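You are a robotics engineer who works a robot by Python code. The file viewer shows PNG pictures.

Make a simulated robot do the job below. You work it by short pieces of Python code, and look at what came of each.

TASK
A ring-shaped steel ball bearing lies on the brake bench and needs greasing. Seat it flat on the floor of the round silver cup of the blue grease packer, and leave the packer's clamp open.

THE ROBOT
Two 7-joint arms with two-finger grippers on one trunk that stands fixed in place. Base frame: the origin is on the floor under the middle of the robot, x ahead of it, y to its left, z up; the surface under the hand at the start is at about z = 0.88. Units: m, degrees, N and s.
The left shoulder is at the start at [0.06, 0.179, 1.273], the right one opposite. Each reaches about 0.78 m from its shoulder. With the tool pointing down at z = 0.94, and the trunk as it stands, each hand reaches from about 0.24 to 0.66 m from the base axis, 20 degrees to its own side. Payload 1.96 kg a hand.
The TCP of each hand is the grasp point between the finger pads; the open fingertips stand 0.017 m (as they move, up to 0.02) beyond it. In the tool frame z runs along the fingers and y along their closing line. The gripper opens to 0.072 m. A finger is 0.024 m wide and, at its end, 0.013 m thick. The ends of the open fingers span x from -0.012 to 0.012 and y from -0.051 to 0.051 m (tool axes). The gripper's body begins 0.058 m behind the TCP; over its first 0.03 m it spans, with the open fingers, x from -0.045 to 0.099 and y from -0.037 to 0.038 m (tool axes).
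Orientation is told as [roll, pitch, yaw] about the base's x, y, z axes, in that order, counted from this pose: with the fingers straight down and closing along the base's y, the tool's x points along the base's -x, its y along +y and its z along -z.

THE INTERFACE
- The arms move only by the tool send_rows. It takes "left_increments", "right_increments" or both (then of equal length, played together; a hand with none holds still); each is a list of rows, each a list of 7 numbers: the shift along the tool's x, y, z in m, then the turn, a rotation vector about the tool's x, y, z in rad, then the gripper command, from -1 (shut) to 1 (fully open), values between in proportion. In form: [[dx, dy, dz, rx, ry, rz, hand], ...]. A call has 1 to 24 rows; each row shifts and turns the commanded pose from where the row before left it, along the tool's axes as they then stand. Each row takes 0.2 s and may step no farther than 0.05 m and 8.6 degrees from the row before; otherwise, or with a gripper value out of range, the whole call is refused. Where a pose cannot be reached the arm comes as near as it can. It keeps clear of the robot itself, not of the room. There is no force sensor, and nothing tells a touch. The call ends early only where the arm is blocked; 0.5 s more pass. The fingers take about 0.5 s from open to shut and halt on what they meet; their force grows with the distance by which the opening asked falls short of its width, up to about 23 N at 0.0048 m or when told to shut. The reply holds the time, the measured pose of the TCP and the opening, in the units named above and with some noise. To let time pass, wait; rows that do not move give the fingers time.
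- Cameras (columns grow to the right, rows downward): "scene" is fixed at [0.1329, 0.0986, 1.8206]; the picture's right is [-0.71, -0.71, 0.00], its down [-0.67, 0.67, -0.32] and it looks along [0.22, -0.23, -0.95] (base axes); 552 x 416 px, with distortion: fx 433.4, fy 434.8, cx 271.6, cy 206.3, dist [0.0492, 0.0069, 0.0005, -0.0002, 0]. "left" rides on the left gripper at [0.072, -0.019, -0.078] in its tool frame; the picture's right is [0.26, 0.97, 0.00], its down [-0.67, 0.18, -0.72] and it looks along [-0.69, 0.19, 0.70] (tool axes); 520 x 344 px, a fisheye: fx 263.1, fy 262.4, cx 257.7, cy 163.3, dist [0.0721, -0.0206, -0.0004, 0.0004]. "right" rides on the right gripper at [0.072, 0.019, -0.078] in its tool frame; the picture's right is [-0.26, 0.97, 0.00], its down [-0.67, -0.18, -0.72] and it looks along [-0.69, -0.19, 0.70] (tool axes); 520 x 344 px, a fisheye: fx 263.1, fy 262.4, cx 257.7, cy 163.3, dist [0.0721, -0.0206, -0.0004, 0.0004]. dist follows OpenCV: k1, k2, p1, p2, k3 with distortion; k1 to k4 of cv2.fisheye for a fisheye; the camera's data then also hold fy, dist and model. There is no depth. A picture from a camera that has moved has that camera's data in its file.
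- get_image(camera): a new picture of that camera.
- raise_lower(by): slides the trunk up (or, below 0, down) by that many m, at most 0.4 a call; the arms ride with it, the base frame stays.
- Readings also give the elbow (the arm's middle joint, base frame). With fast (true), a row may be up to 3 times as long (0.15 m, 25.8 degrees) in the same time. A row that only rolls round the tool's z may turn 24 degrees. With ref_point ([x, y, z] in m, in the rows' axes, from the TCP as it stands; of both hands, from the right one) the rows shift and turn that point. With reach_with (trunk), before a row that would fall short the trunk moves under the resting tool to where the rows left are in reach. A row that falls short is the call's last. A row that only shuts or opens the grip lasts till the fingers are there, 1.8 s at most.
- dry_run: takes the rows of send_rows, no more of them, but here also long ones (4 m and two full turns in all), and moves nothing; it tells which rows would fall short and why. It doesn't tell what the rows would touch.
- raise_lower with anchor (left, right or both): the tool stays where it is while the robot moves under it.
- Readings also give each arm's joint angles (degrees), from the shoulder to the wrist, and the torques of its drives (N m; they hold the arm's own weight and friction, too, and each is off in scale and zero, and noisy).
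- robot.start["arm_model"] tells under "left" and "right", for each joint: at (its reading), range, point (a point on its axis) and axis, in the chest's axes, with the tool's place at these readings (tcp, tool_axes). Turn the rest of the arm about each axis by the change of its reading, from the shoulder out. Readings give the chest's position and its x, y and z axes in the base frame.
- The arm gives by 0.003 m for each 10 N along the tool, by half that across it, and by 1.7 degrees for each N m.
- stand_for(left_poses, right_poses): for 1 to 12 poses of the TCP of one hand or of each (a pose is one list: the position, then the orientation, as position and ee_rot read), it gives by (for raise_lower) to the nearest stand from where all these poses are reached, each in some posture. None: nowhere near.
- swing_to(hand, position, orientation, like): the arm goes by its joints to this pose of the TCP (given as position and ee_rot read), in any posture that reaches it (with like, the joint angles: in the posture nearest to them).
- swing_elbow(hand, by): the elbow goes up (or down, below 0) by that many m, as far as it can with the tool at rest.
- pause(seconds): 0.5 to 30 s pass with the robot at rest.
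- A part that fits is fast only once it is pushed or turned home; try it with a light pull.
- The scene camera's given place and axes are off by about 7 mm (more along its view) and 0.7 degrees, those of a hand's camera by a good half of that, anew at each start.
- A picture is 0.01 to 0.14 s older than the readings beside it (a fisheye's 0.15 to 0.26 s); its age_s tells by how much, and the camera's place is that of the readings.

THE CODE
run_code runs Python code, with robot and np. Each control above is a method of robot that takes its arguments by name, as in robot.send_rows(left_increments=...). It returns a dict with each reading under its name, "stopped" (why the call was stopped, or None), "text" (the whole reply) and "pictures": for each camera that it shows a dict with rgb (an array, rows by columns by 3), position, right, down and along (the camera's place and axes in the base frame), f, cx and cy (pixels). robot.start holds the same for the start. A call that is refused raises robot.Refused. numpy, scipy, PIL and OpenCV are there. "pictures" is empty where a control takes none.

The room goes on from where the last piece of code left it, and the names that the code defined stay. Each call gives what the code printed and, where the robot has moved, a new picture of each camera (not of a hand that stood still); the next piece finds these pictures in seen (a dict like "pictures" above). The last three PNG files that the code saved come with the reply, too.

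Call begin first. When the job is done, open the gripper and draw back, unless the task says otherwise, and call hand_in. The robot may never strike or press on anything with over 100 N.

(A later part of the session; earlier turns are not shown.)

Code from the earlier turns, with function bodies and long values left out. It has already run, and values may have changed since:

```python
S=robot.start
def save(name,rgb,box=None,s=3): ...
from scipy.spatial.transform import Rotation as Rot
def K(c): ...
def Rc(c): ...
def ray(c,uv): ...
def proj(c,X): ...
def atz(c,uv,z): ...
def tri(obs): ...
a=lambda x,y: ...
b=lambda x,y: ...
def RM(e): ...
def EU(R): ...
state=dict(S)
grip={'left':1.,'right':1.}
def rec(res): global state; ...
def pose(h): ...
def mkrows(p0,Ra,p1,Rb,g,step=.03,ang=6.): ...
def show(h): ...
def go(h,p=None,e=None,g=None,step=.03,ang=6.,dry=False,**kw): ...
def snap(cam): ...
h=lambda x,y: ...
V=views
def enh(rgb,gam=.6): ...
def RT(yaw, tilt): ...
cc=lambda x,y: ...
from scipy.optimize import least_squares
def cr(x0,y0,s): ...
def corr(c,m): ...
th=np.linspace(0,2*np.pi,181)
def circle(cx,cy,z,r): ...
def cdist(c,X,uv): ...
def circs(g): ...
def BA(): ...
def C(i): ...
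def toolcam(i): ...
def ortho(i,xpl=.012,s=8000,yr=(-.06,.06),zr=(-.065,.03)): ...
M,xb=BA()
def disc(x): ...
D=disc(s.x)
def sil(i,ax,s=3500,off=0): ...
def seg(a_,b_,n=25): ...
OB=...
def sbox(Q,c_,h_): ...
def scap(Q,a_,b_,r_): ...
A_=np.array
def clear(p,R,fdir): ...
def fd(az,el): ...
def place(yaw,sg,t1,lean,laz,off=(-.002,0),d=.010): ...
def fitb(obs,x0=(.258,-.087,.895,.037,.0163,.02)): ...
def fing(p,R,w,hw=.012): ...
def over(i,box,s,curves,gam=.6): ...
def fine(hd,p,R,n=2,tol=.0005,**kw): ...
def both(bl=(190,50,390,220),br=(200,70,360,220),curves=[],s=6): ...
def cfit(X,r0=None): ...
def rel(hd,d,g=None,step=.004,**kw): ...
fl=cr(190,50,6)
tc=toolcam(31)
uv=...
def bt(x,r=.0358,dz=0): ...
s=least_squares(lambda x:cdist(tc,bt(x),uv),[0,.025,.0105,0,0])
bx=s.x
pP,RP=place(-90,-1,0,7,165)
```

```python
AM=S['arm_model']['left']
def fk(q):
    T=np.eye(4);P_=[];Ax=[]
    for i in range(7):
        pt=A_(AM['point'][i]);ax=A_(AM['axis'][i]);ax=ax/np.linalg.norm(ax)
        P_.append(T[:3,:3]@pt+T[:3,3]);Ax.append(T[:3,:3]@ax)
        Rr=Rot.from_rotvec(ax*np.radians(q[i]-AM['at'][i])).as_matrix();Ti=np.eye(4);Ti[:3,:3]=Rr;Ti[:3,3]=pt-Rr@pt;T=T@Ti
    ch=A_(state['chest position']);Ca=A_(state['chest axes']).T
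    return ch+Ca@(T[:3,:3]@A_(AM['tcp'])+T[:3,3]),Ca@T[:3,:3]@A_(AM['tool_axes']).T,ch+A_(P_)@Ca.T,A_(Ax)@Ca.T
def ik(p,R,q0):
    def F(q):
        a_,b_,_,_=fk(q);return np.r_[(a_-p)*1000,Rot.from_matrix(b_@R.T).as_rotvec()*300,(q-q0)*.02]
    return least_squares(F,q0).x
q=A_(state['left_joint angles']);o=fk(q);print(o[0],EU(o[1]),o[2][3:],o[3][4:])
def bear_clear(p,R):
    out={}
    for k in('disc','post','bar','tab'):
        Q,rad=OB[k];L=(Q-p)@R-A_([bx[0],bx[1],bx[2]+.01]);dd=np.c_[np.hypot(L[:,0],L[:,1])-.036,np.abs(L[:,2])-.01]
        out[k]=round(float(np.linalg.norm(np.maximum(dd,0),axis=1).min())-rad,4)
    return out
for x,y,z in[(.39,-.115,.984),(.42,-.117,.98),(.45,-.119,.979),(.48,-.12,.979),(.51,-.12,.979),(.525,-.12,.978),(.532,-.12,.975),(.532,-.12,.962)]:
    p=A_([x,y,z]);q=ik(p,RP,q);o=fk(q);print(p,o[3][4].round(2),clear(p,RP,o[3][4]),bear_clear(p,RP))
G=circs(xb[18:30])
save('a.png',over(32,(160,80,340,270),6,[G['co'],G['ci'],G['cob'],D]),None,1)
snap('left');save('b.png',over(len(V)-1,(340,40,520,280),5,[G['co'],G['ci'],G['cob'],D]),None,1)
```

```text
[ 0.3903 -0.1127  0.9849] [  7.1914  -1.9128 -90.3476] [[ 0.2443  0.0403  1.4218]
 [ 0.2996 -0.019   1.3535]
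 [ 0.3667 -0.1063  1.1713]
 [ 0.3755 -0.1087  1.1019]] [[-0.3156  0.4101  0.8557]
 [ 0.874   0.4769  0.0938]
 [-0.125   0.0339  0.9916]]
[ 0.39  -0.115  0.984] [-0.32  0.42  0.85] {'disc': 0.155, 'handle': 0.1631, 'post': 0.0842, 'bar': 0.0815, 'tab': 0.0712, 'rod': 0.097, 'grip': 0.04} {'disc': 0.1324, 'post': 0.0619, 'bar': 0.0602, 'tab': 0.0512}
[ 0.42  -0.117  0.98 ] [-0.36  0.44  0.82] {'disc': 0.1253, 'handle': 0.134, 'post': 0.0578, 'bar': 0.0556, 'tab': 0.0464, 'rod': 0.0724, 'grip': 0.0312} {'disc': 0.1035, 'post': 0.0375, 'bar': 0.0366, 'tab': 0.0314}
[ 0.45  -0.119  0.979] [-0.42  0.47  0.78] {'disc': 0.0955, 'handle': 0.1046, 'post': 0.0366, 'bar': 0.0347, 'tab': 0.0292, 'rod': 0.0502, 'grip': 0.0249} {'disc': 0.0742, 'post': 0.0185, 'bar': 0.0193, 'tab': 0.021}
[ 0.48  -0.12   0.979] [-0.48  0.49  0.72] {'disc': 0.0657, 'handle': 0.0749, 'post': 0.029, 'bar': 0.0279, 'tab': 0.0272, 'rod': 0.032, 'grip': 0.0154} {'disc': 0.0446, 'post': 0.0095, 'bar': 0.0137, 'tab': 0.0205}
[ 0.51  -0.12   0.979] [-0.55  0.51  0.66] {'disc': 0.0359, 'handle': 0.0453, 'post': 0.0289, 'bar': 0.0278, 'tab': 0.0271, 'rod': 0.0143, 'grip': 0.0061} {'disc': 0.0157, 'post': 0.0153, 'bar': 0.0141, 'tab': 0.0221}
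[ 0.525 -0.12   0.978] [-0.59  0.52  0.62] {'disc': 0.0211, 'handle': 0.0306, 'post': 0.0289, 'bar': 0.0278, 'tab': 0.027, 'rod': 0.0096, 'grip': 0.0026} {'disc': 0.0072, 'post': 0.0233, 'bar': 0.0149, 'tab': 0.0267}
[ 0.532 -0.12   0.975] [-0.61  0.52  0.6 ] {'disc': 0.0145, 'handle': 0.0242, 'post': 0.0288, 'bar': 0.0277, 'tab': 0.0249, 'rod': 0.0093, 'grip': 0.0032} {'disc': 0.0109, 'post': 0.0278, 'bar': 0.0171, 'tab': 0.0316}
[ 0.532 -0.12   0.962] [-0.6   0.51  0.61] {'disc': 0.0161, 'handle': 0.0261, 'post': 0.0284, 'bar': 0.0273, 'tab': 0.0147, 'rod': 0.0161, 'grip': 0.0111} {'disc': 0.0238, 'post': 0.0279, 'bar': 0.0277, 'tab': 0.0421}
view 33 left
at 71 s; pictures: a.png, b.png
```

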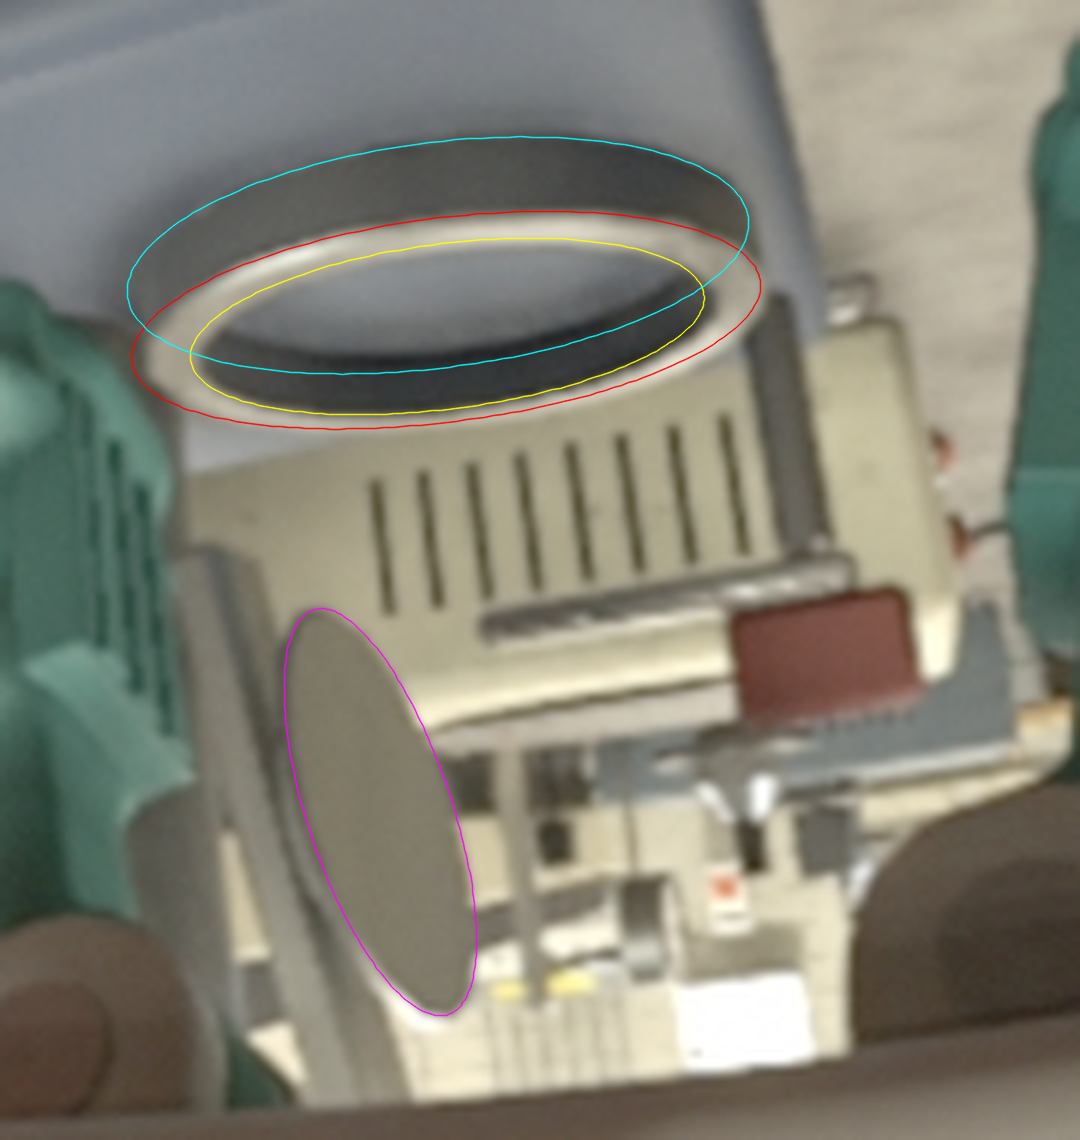

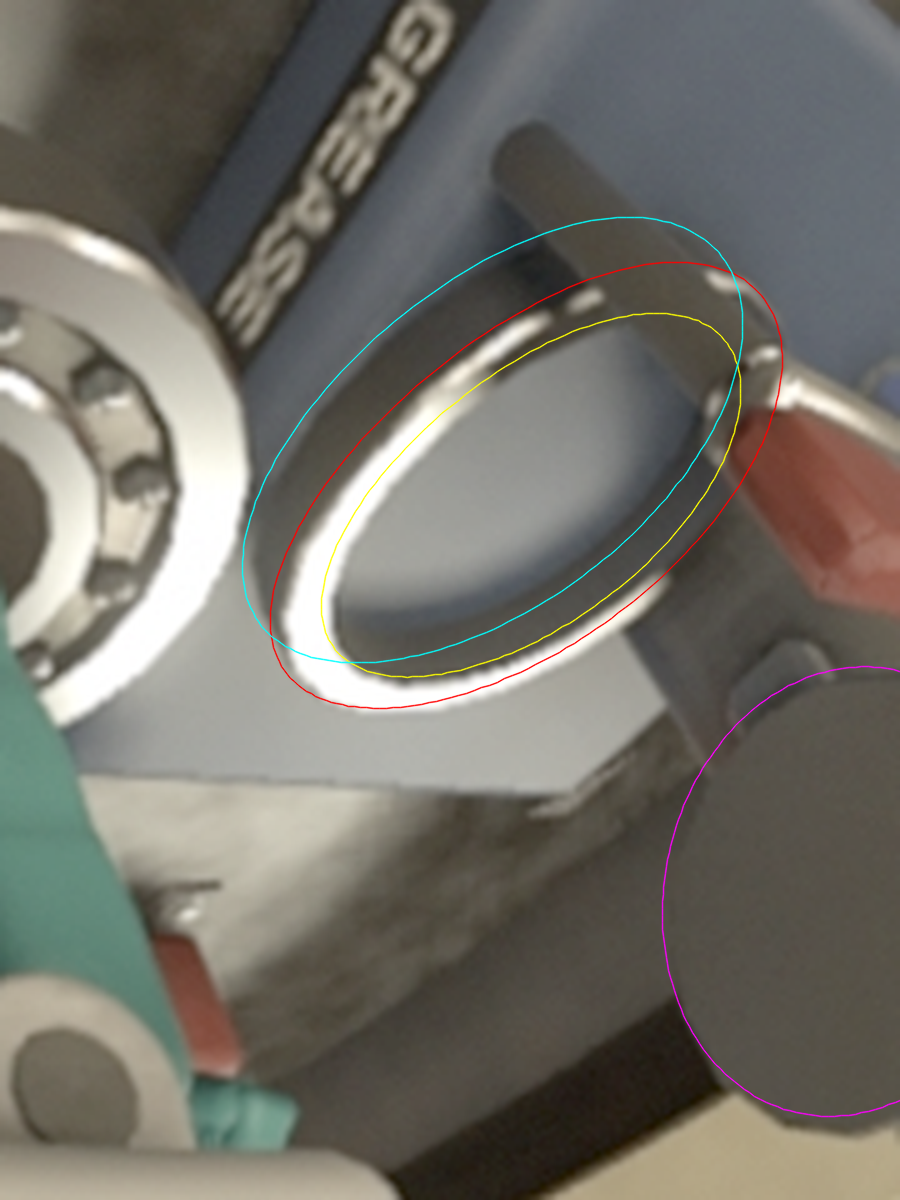

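```python
def RL(back,left,yaw=-90):
    v=A_([-back,left,0.]);return Rot.from_rotvec(np.cross([0,0,1],v)*np.pi/180).as_matrix()@RT(yaw,0)
def info(p,R,q):
    q=ik(p,R,q);o=fk(q);B=p+bt(bx,dz=.02)@R.T;n=R@Rot.from_rotvec([bx[3],bx[4],0]).as_matrix()[:,2]
    tip=p+A_([[sx*.013,y,.02] for sx in(1,-1) for y in(-.012,-.026)])@R.T
    print(p,clear(p,R,o[3][4]),'\n    ',bear_clear(p,R),'bottom c',B[:-1].mean(0).round(4),'low',B[B[:,2].argmin()].round(4),'tilt %.1f'%np.degrees(np.arccos(-n[2])),'tip z %.4f'%tip[:,2].min());return q
q=A_(state['left_joint angles'])
Ra_=RL(7,6)
for x,y,z in[(.45,-.117,.98),(.48,-.117,.98),(.51,-.117,.98),(.525,-.117,.979),(.531,-.117,.975),(.531,-.117,.963)]: q=info(A_([x,y,z]),Ra_,q)
q=info(A_([.531,-.118,.963]),RL(6,3),q)
```

```text
[ 0.45  -0.117  0.98 ] {'disc': 0.0956, 'handle': 0.1047, 'post': 0.0359, 'bar': 0.033, 'tab': 0.026, 'rod': 0.0629, 'grip': 0.0368} 
     {'disc': 0.0739, 'post': 0.0182, 'bar': 0.0187, 'tab': 0.0211} bottom c [ 0.4808 -0.1218  0.9516] low [ 0.4564 -0.0965  0.9447] tilt 11.1 tip z 0.9557
[ 0.48  -0.117  0.98 ] {'disc': 0.0658, 'handle': 0.075, 'post': 0.026, 'bar': 0.0246, 'tab': 0.0221, 'rod': 0.0442, 'grip': 0.0276} 
     {'disc': 0.0443, 'post': 0.0075, 'bar': 0.0132, 'tab': 0.0204} bottom c [ 0.5108 -0.1218  0.9516] low [ 0.4864 -0.0965  0.9447] tilt 11.1 tip z 0.9557
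[ 0.51  -0.117  0.98 ] {'disc': 0.036, 'handle': 0.0454, 'post': 0.0258, 'bar': 0.0244, 'tab': 0.022, 'rod': 0.0279, 'grip': 0.0198} 
     {'disc': 0.0151, 'post': 0.0137, 'bar': 0.0135, 'tab': 0.0222} bottom c [ 0.5408 -0.1218  0.9516] low [ 0.5164 -0.0965  0.9447] tilt 11.1 tip z 0.9557
[ 0.525 -0.117  0.979] {'disc': 0.0213, 'handle': 0.0307, 'post': 0.0256, 'bar': 0.0242, 'tab': 0.0218, 'rod': 0.024, 'grip': 0.017} 
     {'disc': 0.0054, 'post': 0.0218, 'bar': 0.0144, 'tab': 0.0267} bottom c [ 0.5558 -0.1218  0.9506] low [ 0.5314 -0.0965  0.9437] tilt 11.1 tip z 0.9547
[ 0.531 -0.117  0.975] {'disc': 0.0158, 'handle': 0.0254, 'post': 0.0251, 'bar': 0.0238, 'tab': 0.0185, 'rod': 0.0242, 'grip': 0.0178} 
     {'disc': 0.0099, 'post': 0.0259, 'bar': 0.0176, 'tab': 0.0319} bottom c [ 0.5618 -0.1218  0.9466] low [ 0.5374 -0.0965  0.9397] tilt 11.1 tip z 0.9507
[ 0.531 -0.117  0.963] {'disc': 0.0172, 'handle': 0.0273, 'post': 0.0239, 'bar': 0.0225, 'tab': 0.0124, 'rod': 0.0293, 'grip': 0.0236} 
     {'disc': 0.0218, 'post': 0.0258, 'bar': 0.0278, 'tab': 0.042} bottom c [ 0.5618 -0.1218  0.9346] low [ 0.5374 -0.0965  0.9277] tilt 11.1 tip z 0.9387
[ 0.531 -0.118  0.963] {'disc': 0.0159, 'handle': 0.0258, 'post': 0.026, 'bar': 0.0248, 'tab': 0.0153, 'rod': 0.0194, 'grip': 0.0144} 
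     {'disc': 0.0233, 'post': 0.0259, 'bar': 0.027, 'tab': 0.0409} bottom c [ 0.5613 -0.1212  0.9338] low [ 0.5327 -0.1004  0.9286] tilt 8.4 tip z 0.9397
at 71 s; pictures: none, as the robot has not moved
```

```python
Ra_=RL(7,5.5)
go('left',[.44,-.119,.981],Ra_,step=.01,ang=1.5)
go('left',[.495,-.119,.980],Ra_,step=.006)
p,R=pose('left');info(p,R,A_(state['left_joint angles']))
both(bl=(200,20,500,260),br=(160,80,360,270),curves=[G['co'],G['ci']],s=5)
```

```text
left [0.4395, -0.1188, 0.9812] [7.2, -5.3, -90.0] w 0.0209 q [-28.6, 55.3, 12.5, 90.0, -21.9, 27.9, -36.1] elb [0.2678, 0.0544, 1.4003] tq [-0.29, -12.32, 1.23, -6.85, -0.2, -0.39, -0.03] stop None
left [0.4951, -0.1168, 0.9792] [7.1, -5.4, -90.7] w 0.0209 q [-24.2, 62.9, 15.1, 75.0, -21.3, 35.4, -43.6] elb [0.2876, 0.0625, 1.3709] tq [-0.02, -13.31, 1.7, -7.96, -0.17, -0.35, -0.04] stop None
[ 0.4951 -0.1168  0.9792] {'disc': 0.051, 'handle': 0.0604, 'post': 0.0257, 'bar': 0.0244, 'tab': 0.0221, 'rod': 0.0341, 'grip': 0.0227} 
     {'disc': 0.0296, 'post': 0.0085, 'bar': 0.0136, 'tab': 0.0208} bottom c [ 0.5259 -0.1215  0.9508] low [ 0.5    -0.0977  0.9441] tilt 10.8 tip z 0.9550
view 34 left
view 35 right
at 75 s; pictures: scene, left, a.png, b.png
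```

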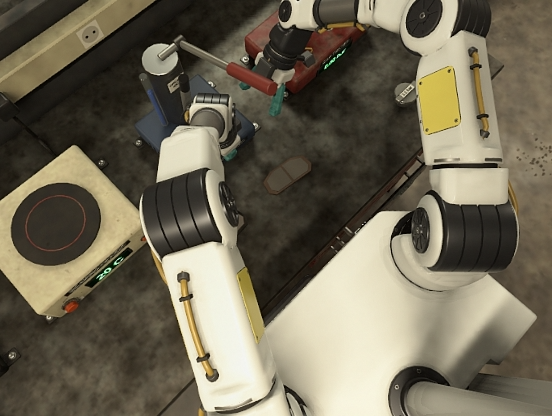

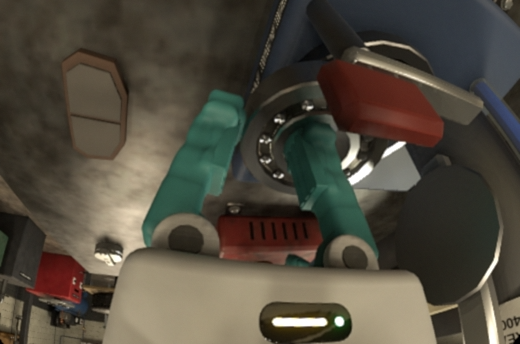

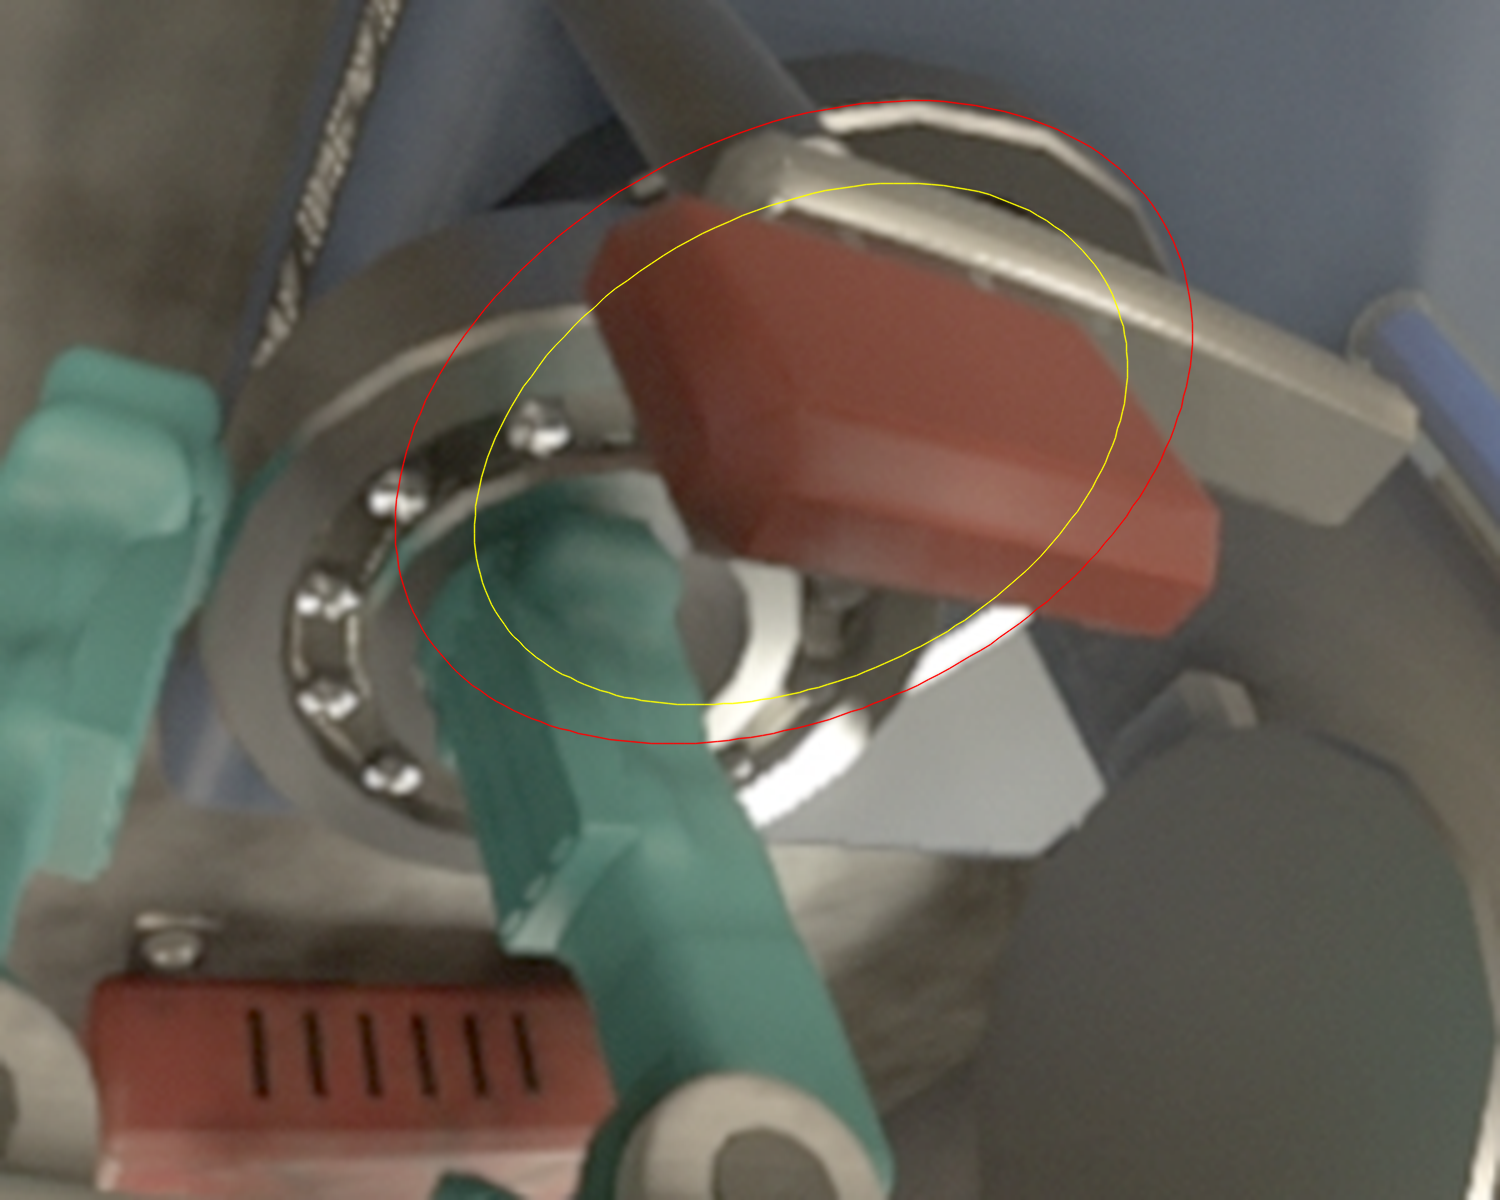

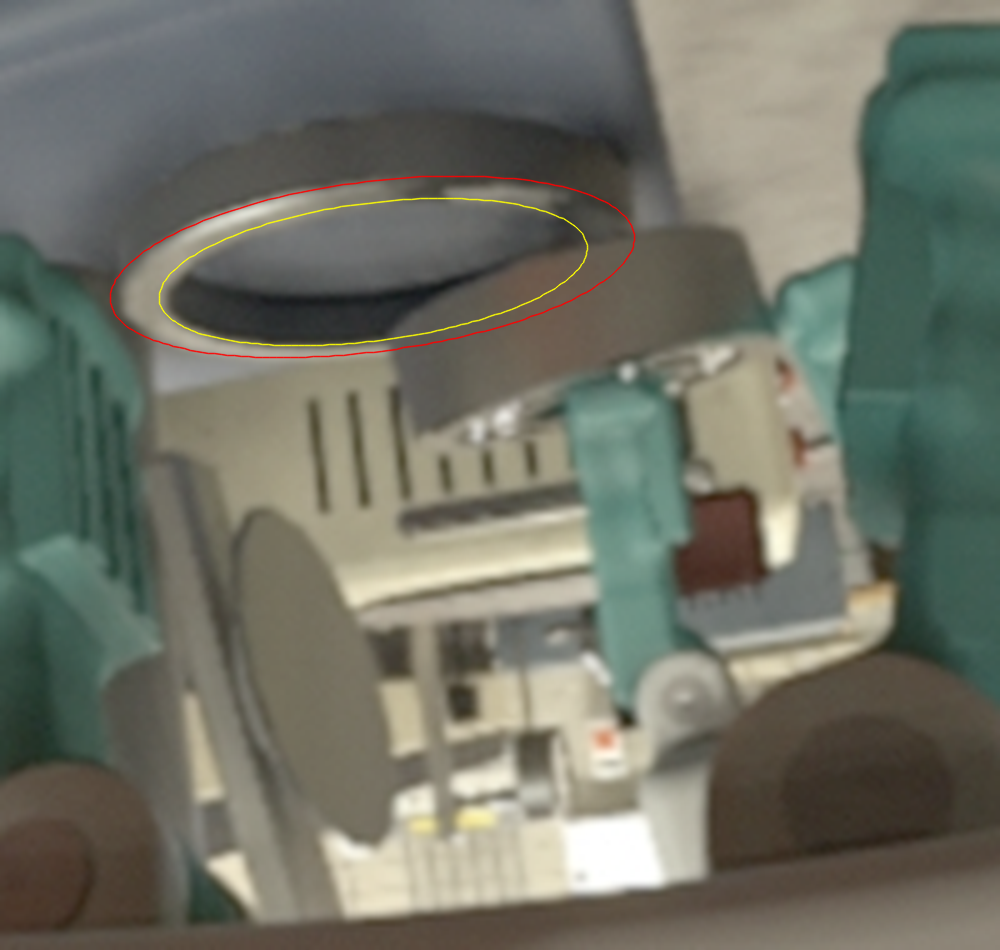

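```python
rel('left',[.02,0,-.001],step=.004)
rel('left',[.012,0,-.002],step=.003)
def chk():
    p,R=pose('left');info(p,R,A_(state['left_joint angles']))
    both(bl=(180,10,480,250),br=(160,80,360,270),curves=[G['co'],G['ci'],p+bt(bx)@R.T,p+bt(bx,dz=.02)@R.T],s=5)
chk()
```

```text
left [0.5155, -0.1172, 0.9791] [7.0, -5.5, -90.6] w 0.0209 q [-23.1, 66.3, 15.9, 68.3, -20.9, 39.1, -46.3] elb [0.2958, 0.0666, 1.3544] tq [0.23, -13.26, 1.87, -8.58, -0.11, -0.3, -0.06] stop None
left [0.528, -0.1186, 0.9783] [6.9, -5.5, -90.6] w 0.0209 q [-22.9, 68.8, 16.3, 63.5, -20.7, 41.3, -47.8] elb [0.2993, 0.0659, 1.3384] tq [-0.22, -13.93, 1.64, -8.17, -0.24, -0.44, -0.02] stop None
[ 0.528  -0.1186  0.9783] {'disc': 0.0182, 'handle': 0.0277, 'post': 0.0271, 'bar': 0.0257, 'tab': 0.0226, 'rod': 0.0208, 'grip': 0.0139} 
     {'disc': 0.0067, 'post': 0.0249, 'bar': 0.0159, 'tab': 0.0289} bottom c [ 0.5587 -0.1233  0.9498] low [ 0.5336 -0.0987  0.9431] tilt 10.7 tip z 0.9542
view 36 left
view 37 right
at 78 s; pictures: scene, left, a.png, b.png
```

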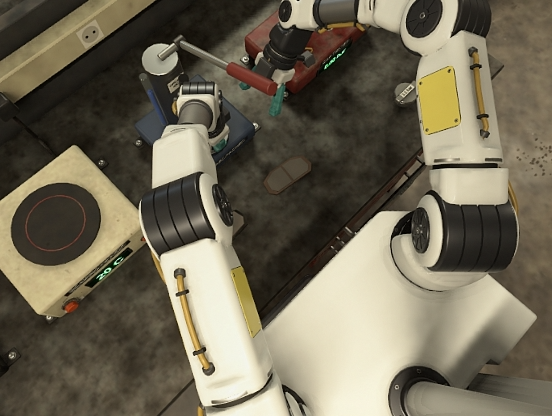

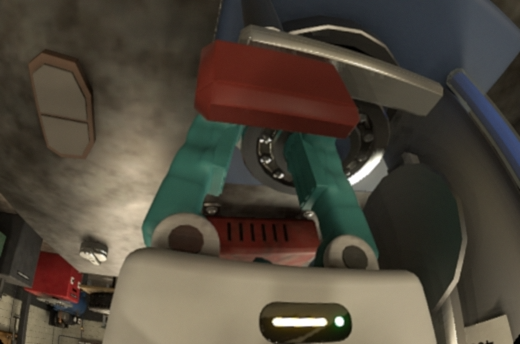

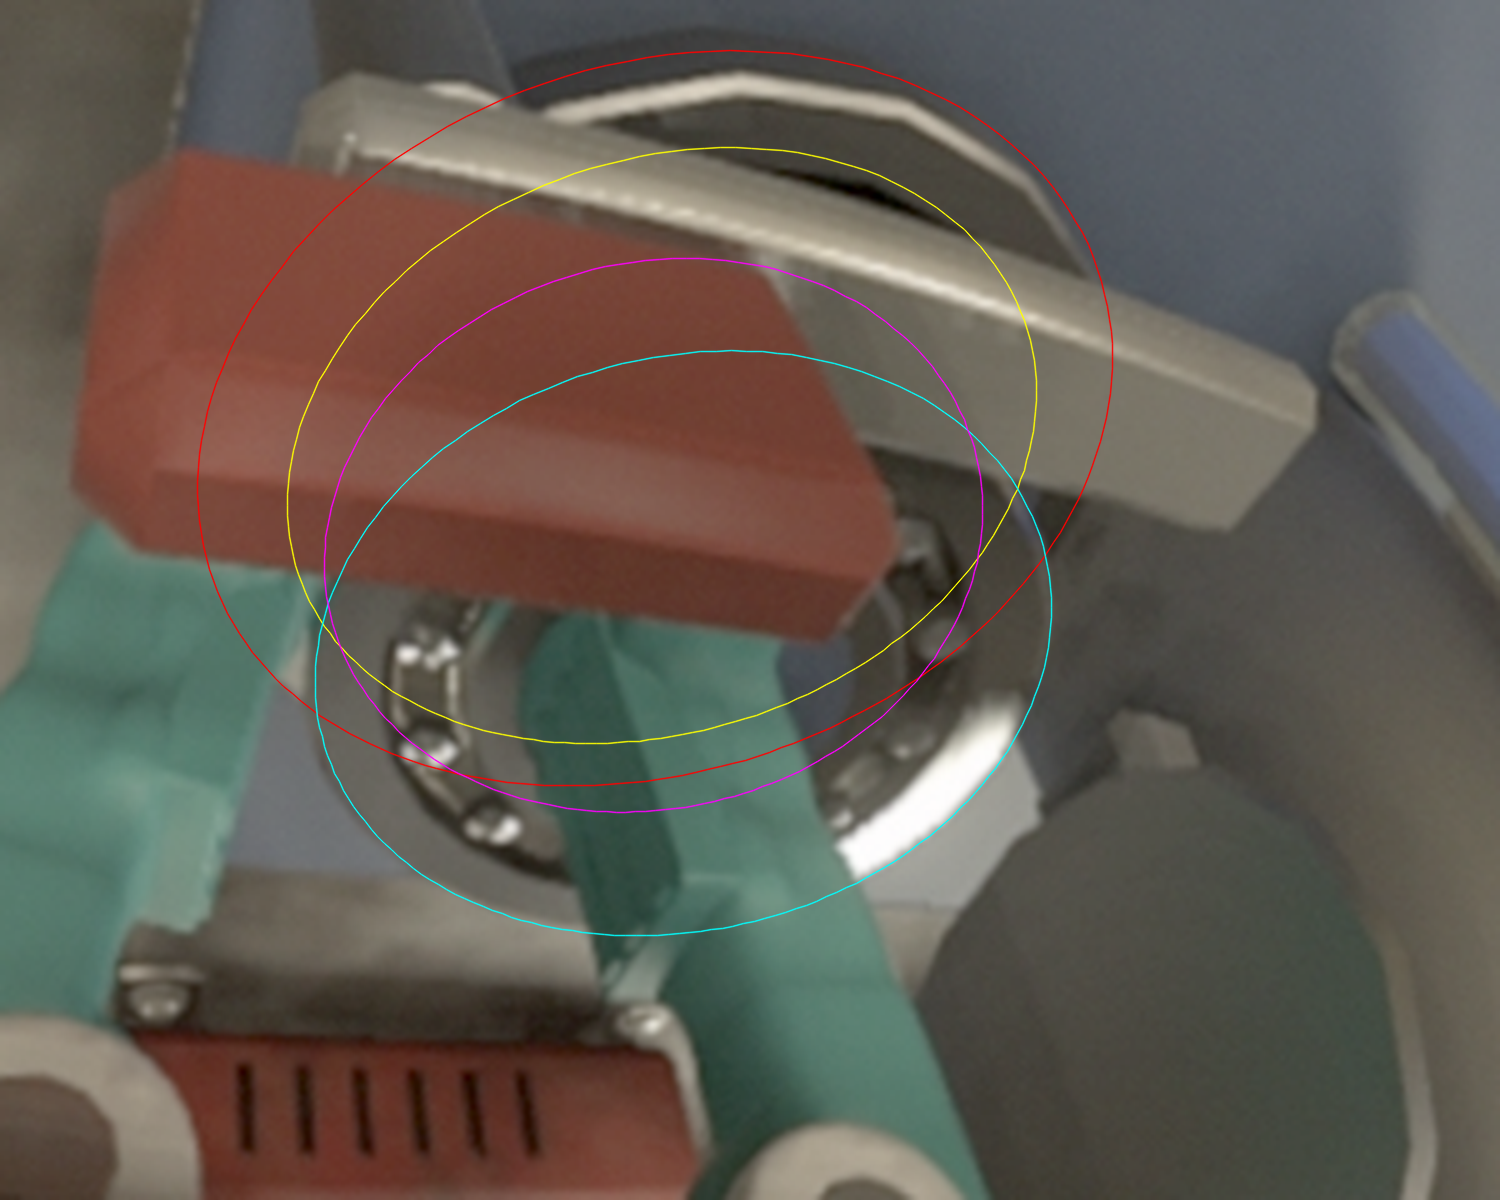

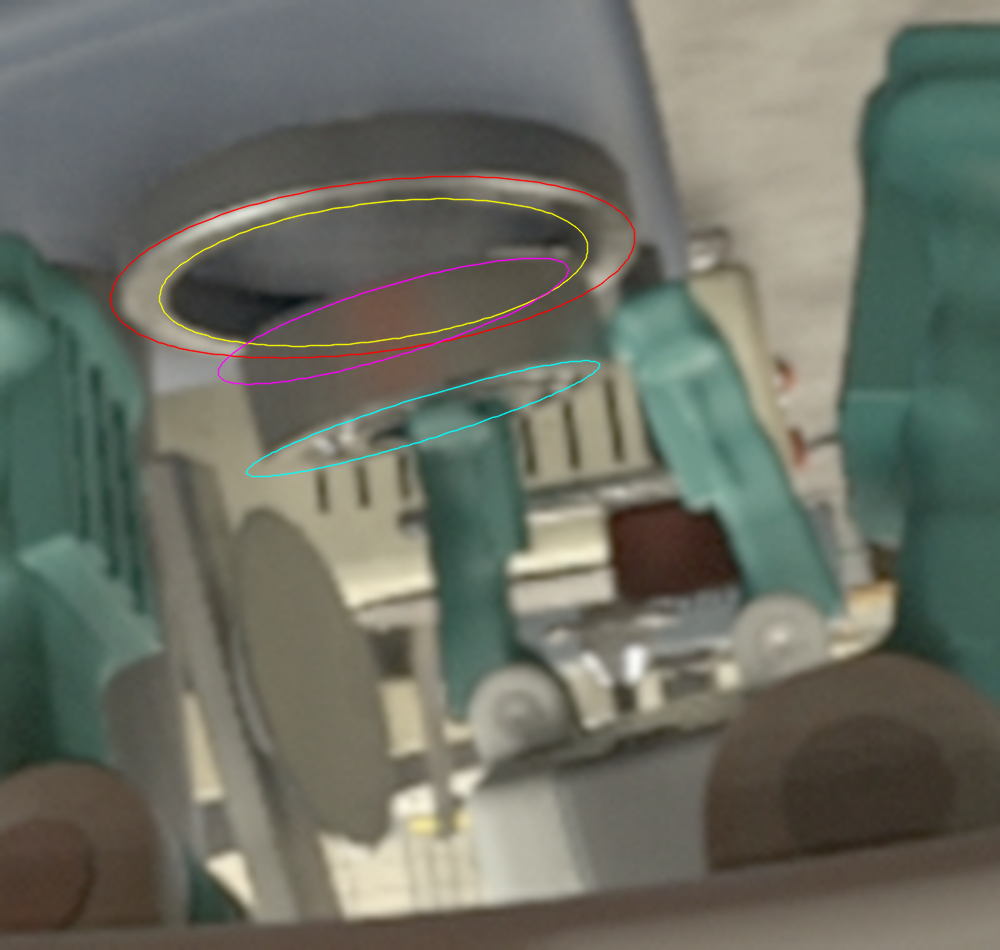

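```python
rel('left',[.005,0,-.003],step=.002)
p,R=pose('left');go('left',p+[0,-.0005,-.005],RL(6.3,4,-90.5),step=.002,ang=.7)
chk()
```

```text
left [0.5311, -0.1183, 0.9746] [6.9, -5.5, -90.6] w 0.0209 q [-22.8, 70.2, 16.4, 61.4, -20.7, 42.0, -48.5] elb [0.3038, 0.0686, 1.3335] tq [0.03, -13.37, 1.59, -9.15, -0.21, -0.4, -0.06] stop None
left [0.532, -0.1183, 0.9685] [6.4, -3.8, -90.7] w 0.0209 q [-23.8, 71.9, 15.7, 58.9, -21.0, 43.8, -48.1] elb [0.3006, 0.0631, 1.3246] tq [-0.09, -14.06, 1.55, -8.6, -0.24, -0.39, -0.02] stop None
[ 0.532  -0.1183  0.9685] {'disc': 0.0148, 'handle': 0.0246, 'post': 0.0262, 'bar': 0.025, 'tab': 0.0178, 'rod': 0.0189, 'grip': 0.0134} 
     {'disc': 0.0175, 'post': 0.0271, 'bar': 0.0228, 'tab': 0.0371} bottom c [ 0.5625 -0.1222  0.9396] low [ 0.5348 -0.1002  0.9339] tilt 9.2 tip z 0.9449
view 38 left
view 39 right
at 80 s; pictures: scene, left, a.png, b.png
```

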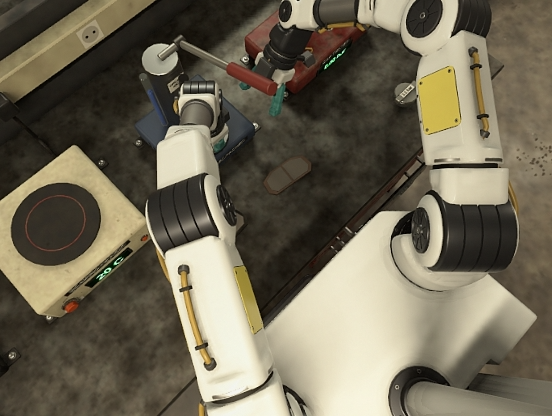

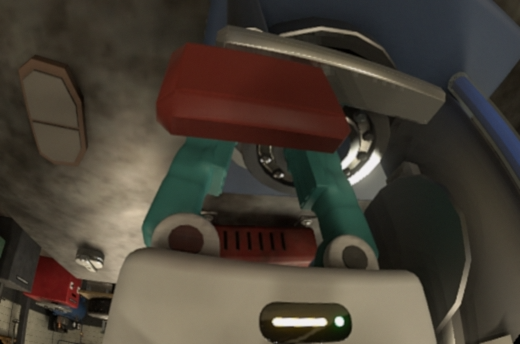

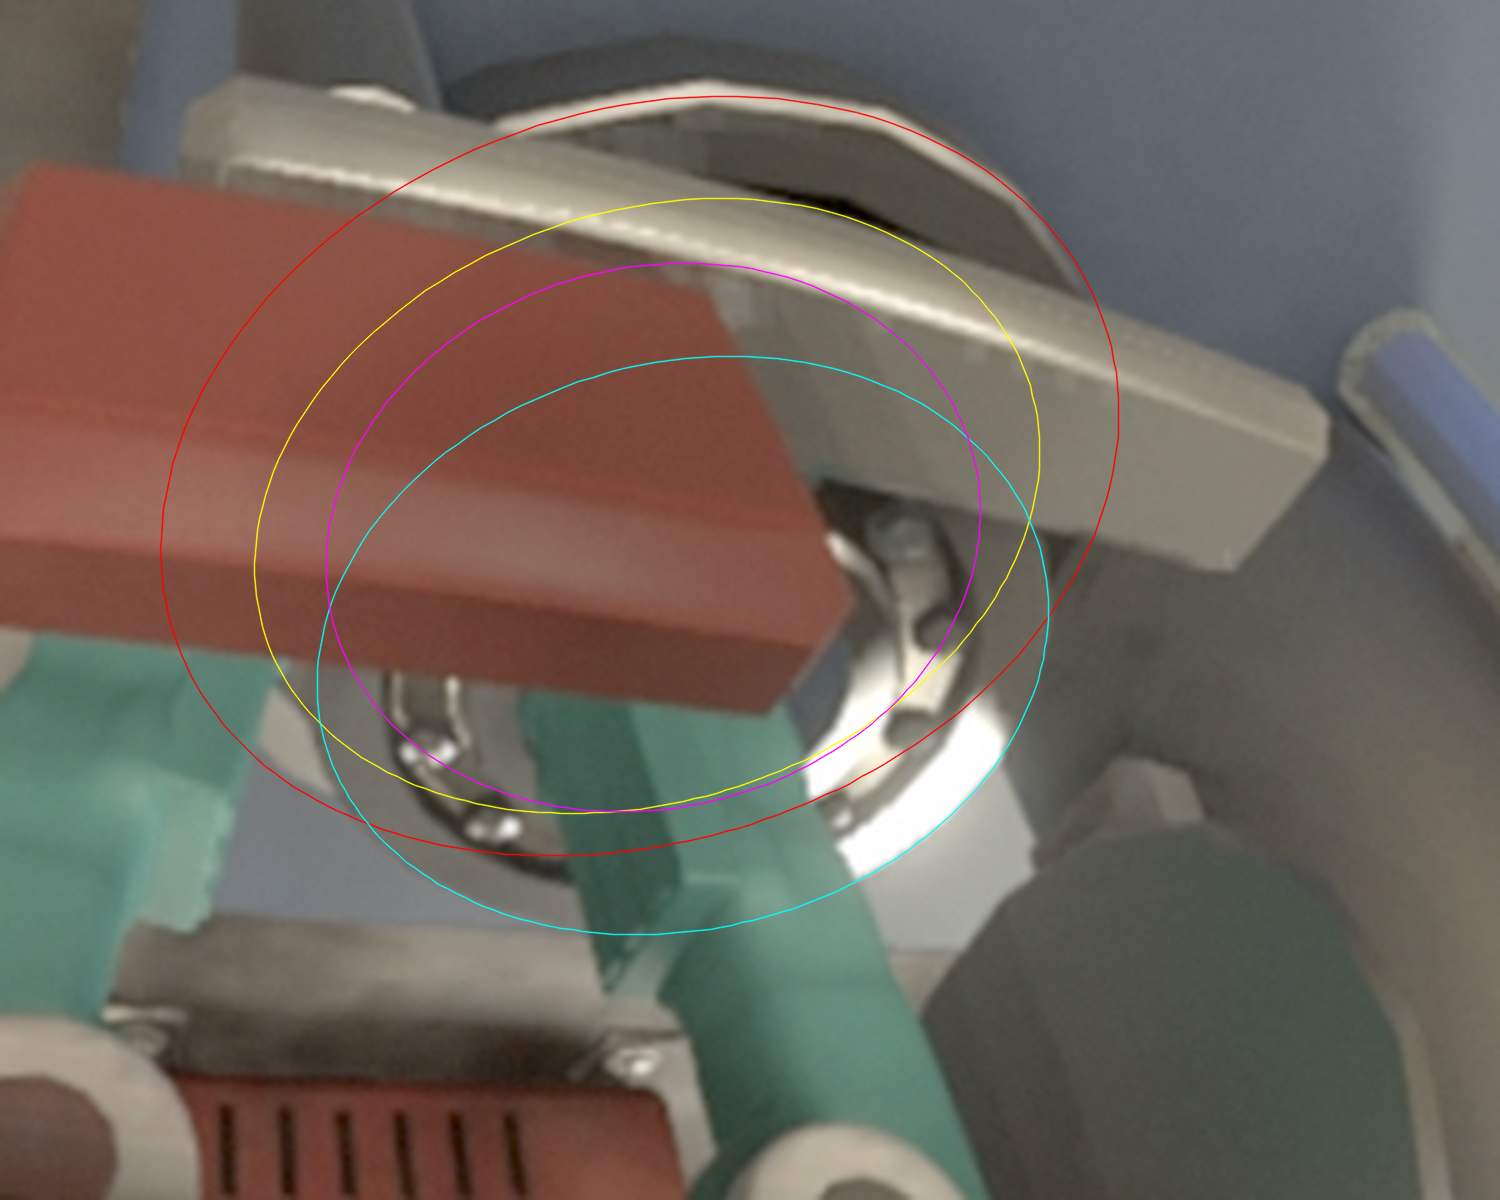

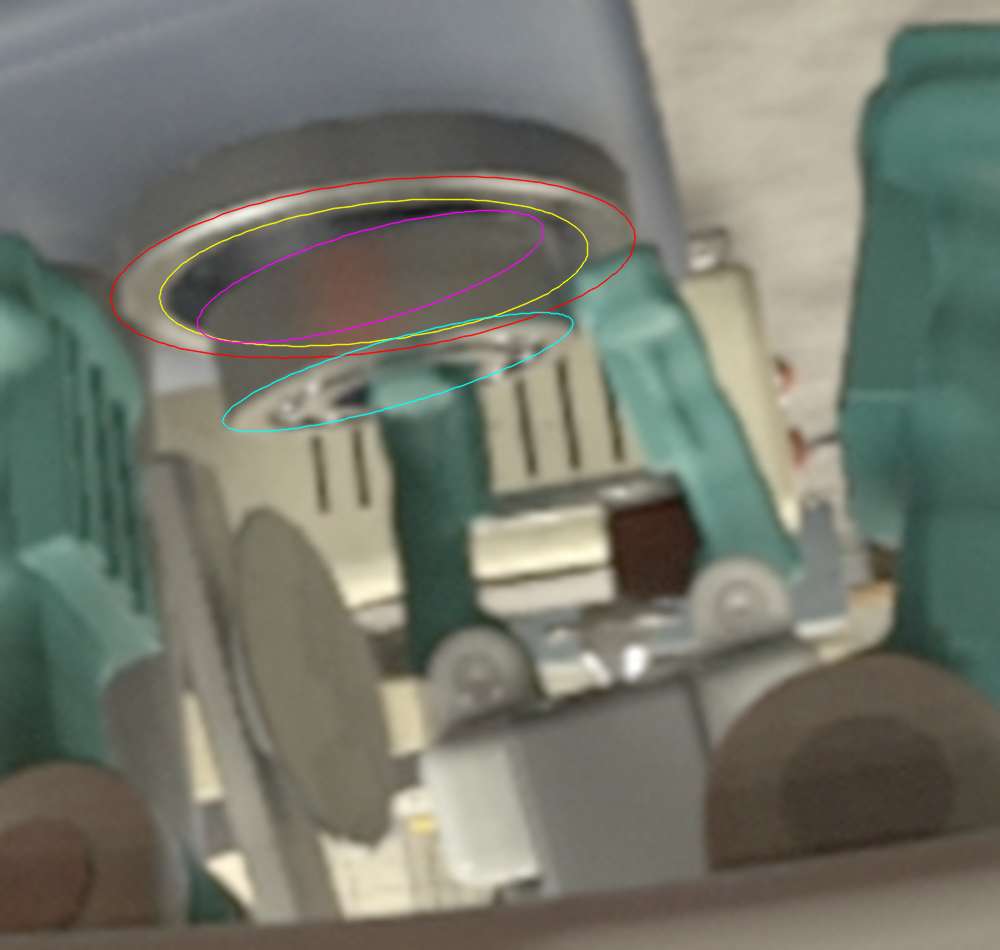

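```python
p,R=pose('left');go('left',p+[0,.0012,-.0045],RL(5.7,2.5,-90.7),step=.001,ang=.5)
chk()
```

```text
left [0.5325, -0.1167, 0.9651] [5.4, -2.5, -90.4] w 0.0209 q [-24.4, 73.7, 15.5, 55.9, -21.0, 46.7, -48.4] elb [0.302, 0.0583, 1.3165] tq [-0.34, -13.79, 1.58, -8.54, -0.19, -0.22, -0.04] stop None
[ 0.5325 -0.1167  0.9651] {'disc': 0.0133, 'handle': 0.0232, 'post': 0.0249, 'bar': 0.0237, 'tab': 0.0164, 'rod': 0.0172, 'grip': 0.0128} 
     {'disc': 0.022, 'post': 0.0258, 'bar': 0.0247, 'tab': 0.0388} bottom c [ 0.5625 -0.1198  0.9356] low [ 0.5339 -0.0988  0.9309] tilt 7.6 tip z 0.9422
view 40 left
view 41 right
at 81 s; pictures: scene, left, a.png, b.png
```

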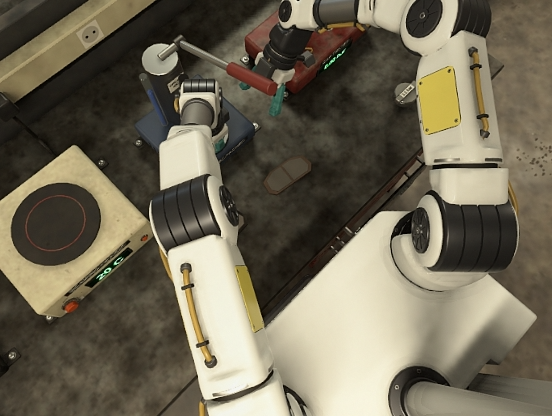

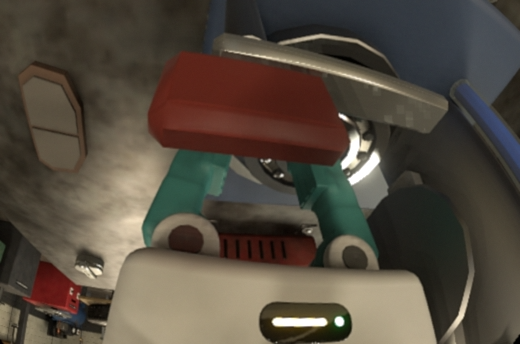

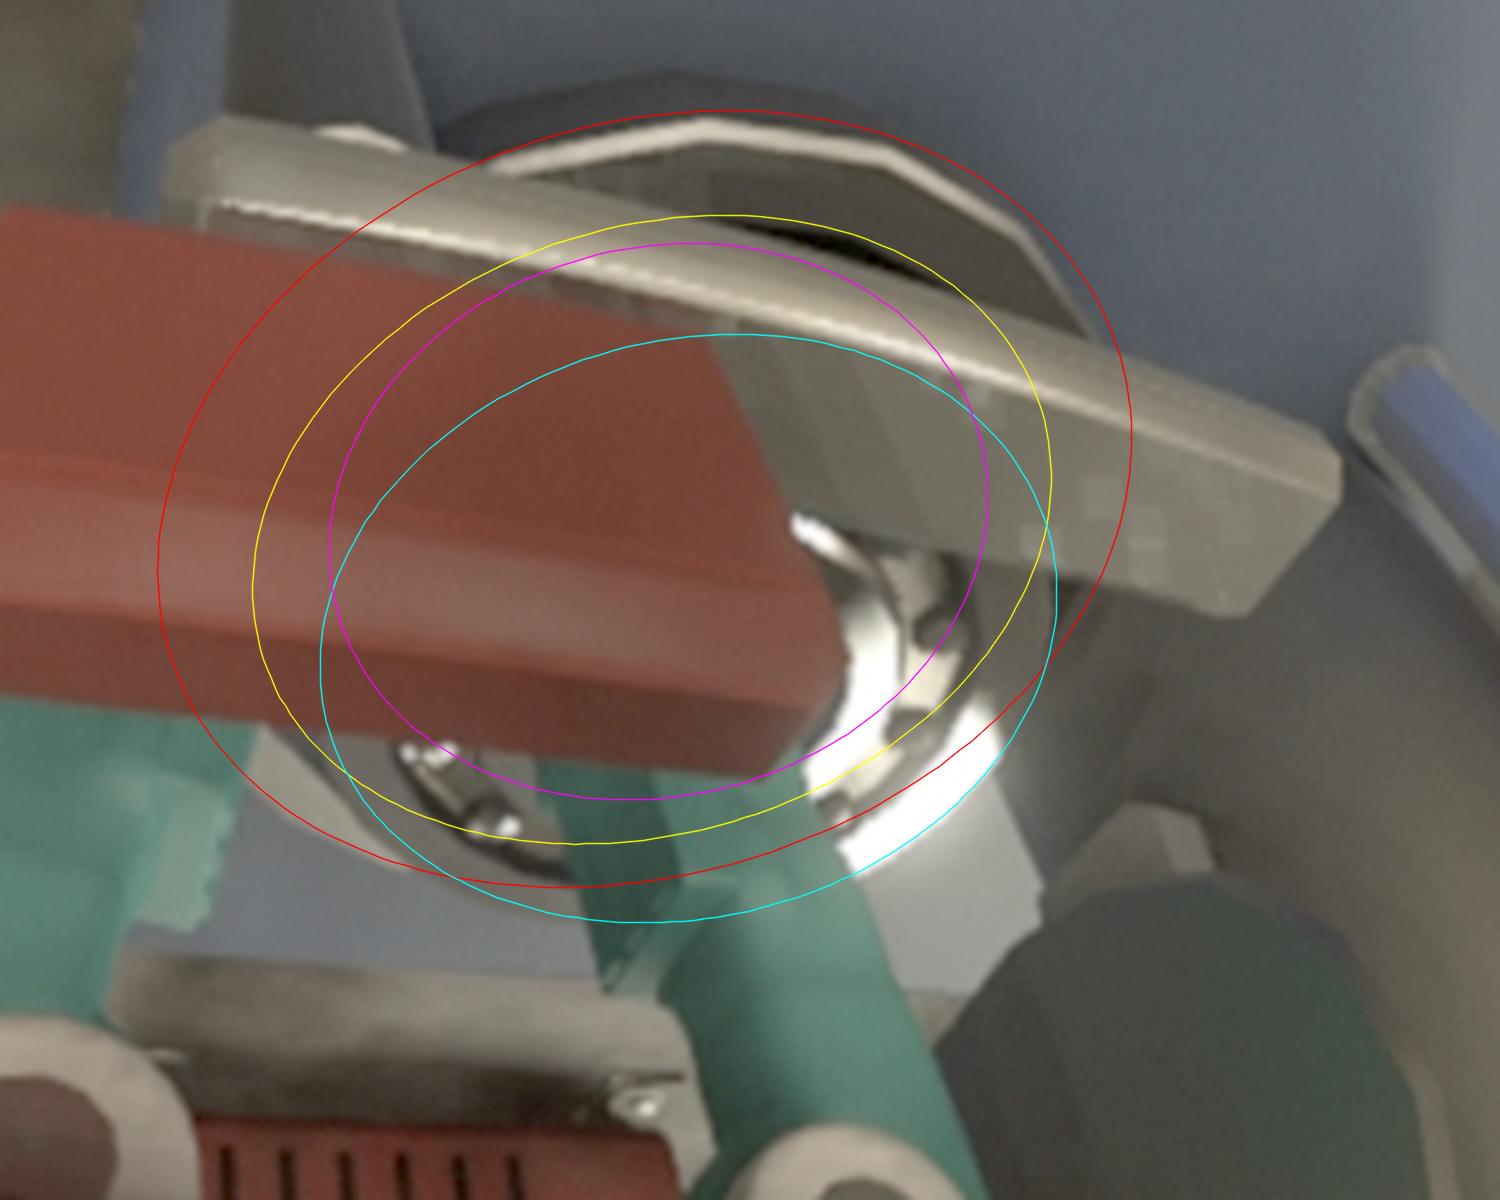

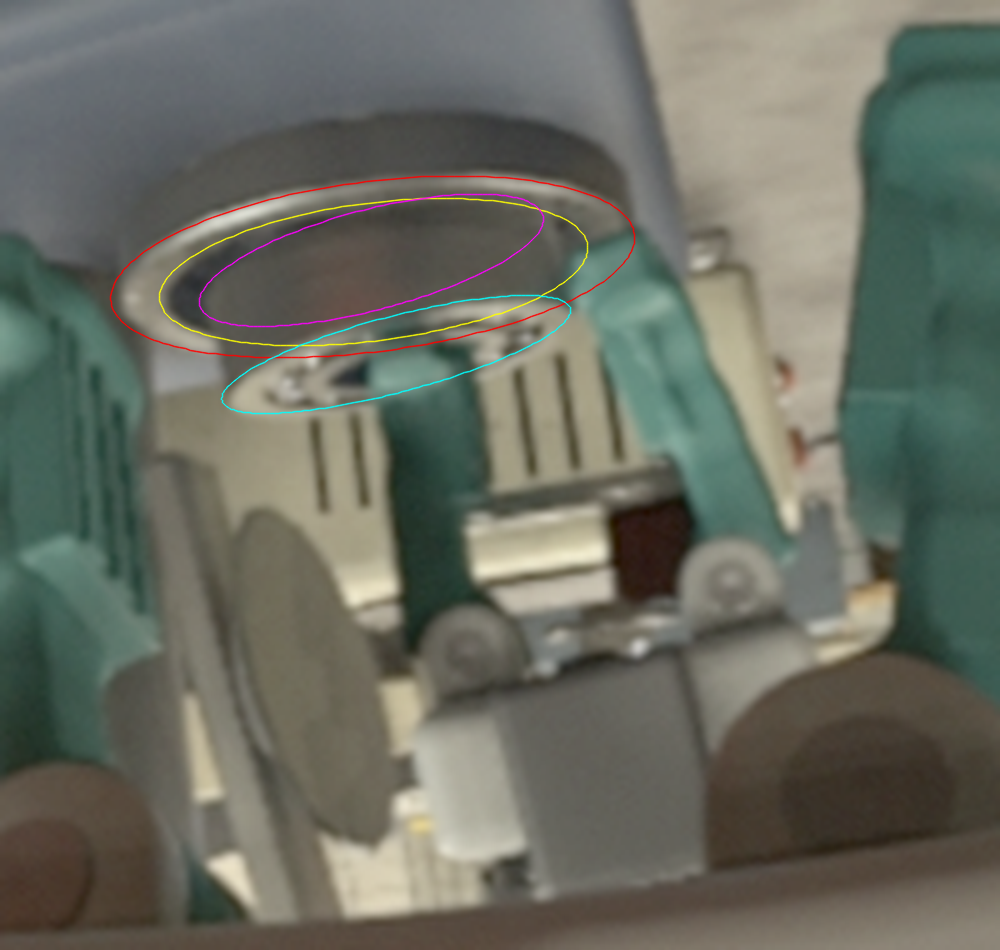

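```python
rel('left',[0,0,-.002],step=.001)
rec(robot.send_rows(left_increments=[[0,0,0,0,0,0,g] for g in(-.55,-.55,-.45,-.45,-.36,-.36,-.27,-.27,-.2,-.2,-.2,-.2)]));grip['left']=-.2;show('left')
rec(robot.pause(seconds=1))
flat=[circle(.562,-.121,.948,.036)]
both(bl=(180,10,480,250),br=(160,80,360,270),curves=[G['co'],G['ci']]+flat,s=5)
```

```text
left [0.5324, -0.1168, 0.965] [5.4, -2.5, -90.4] w 0.0209 q [-24.4, 73.8, 15.6, 55.6, -20.9, 46.8, -48.5] elb [0.302, 0.0583, 1.3165] tq [0.18, -10.51, 1.08, -5.62, -0.13, 0.01, -0.09] stop None
left [0.5318, -0.1171, 0.9666] [5.5, -2.4, -90.6] w 0.0282 q [-24.6, 73.8, 15.3, 55.4, -21.0, 47.1, -48.3] elb [0.2989, 0.0592, 1.3172] tq [-0.49, -8.98, 1.39, -3.54, 0.18, 0.01, -0.03] stop None
view 42 left
view 43 right
at 86 s; pictures: scene, left, a.png, b.png
```

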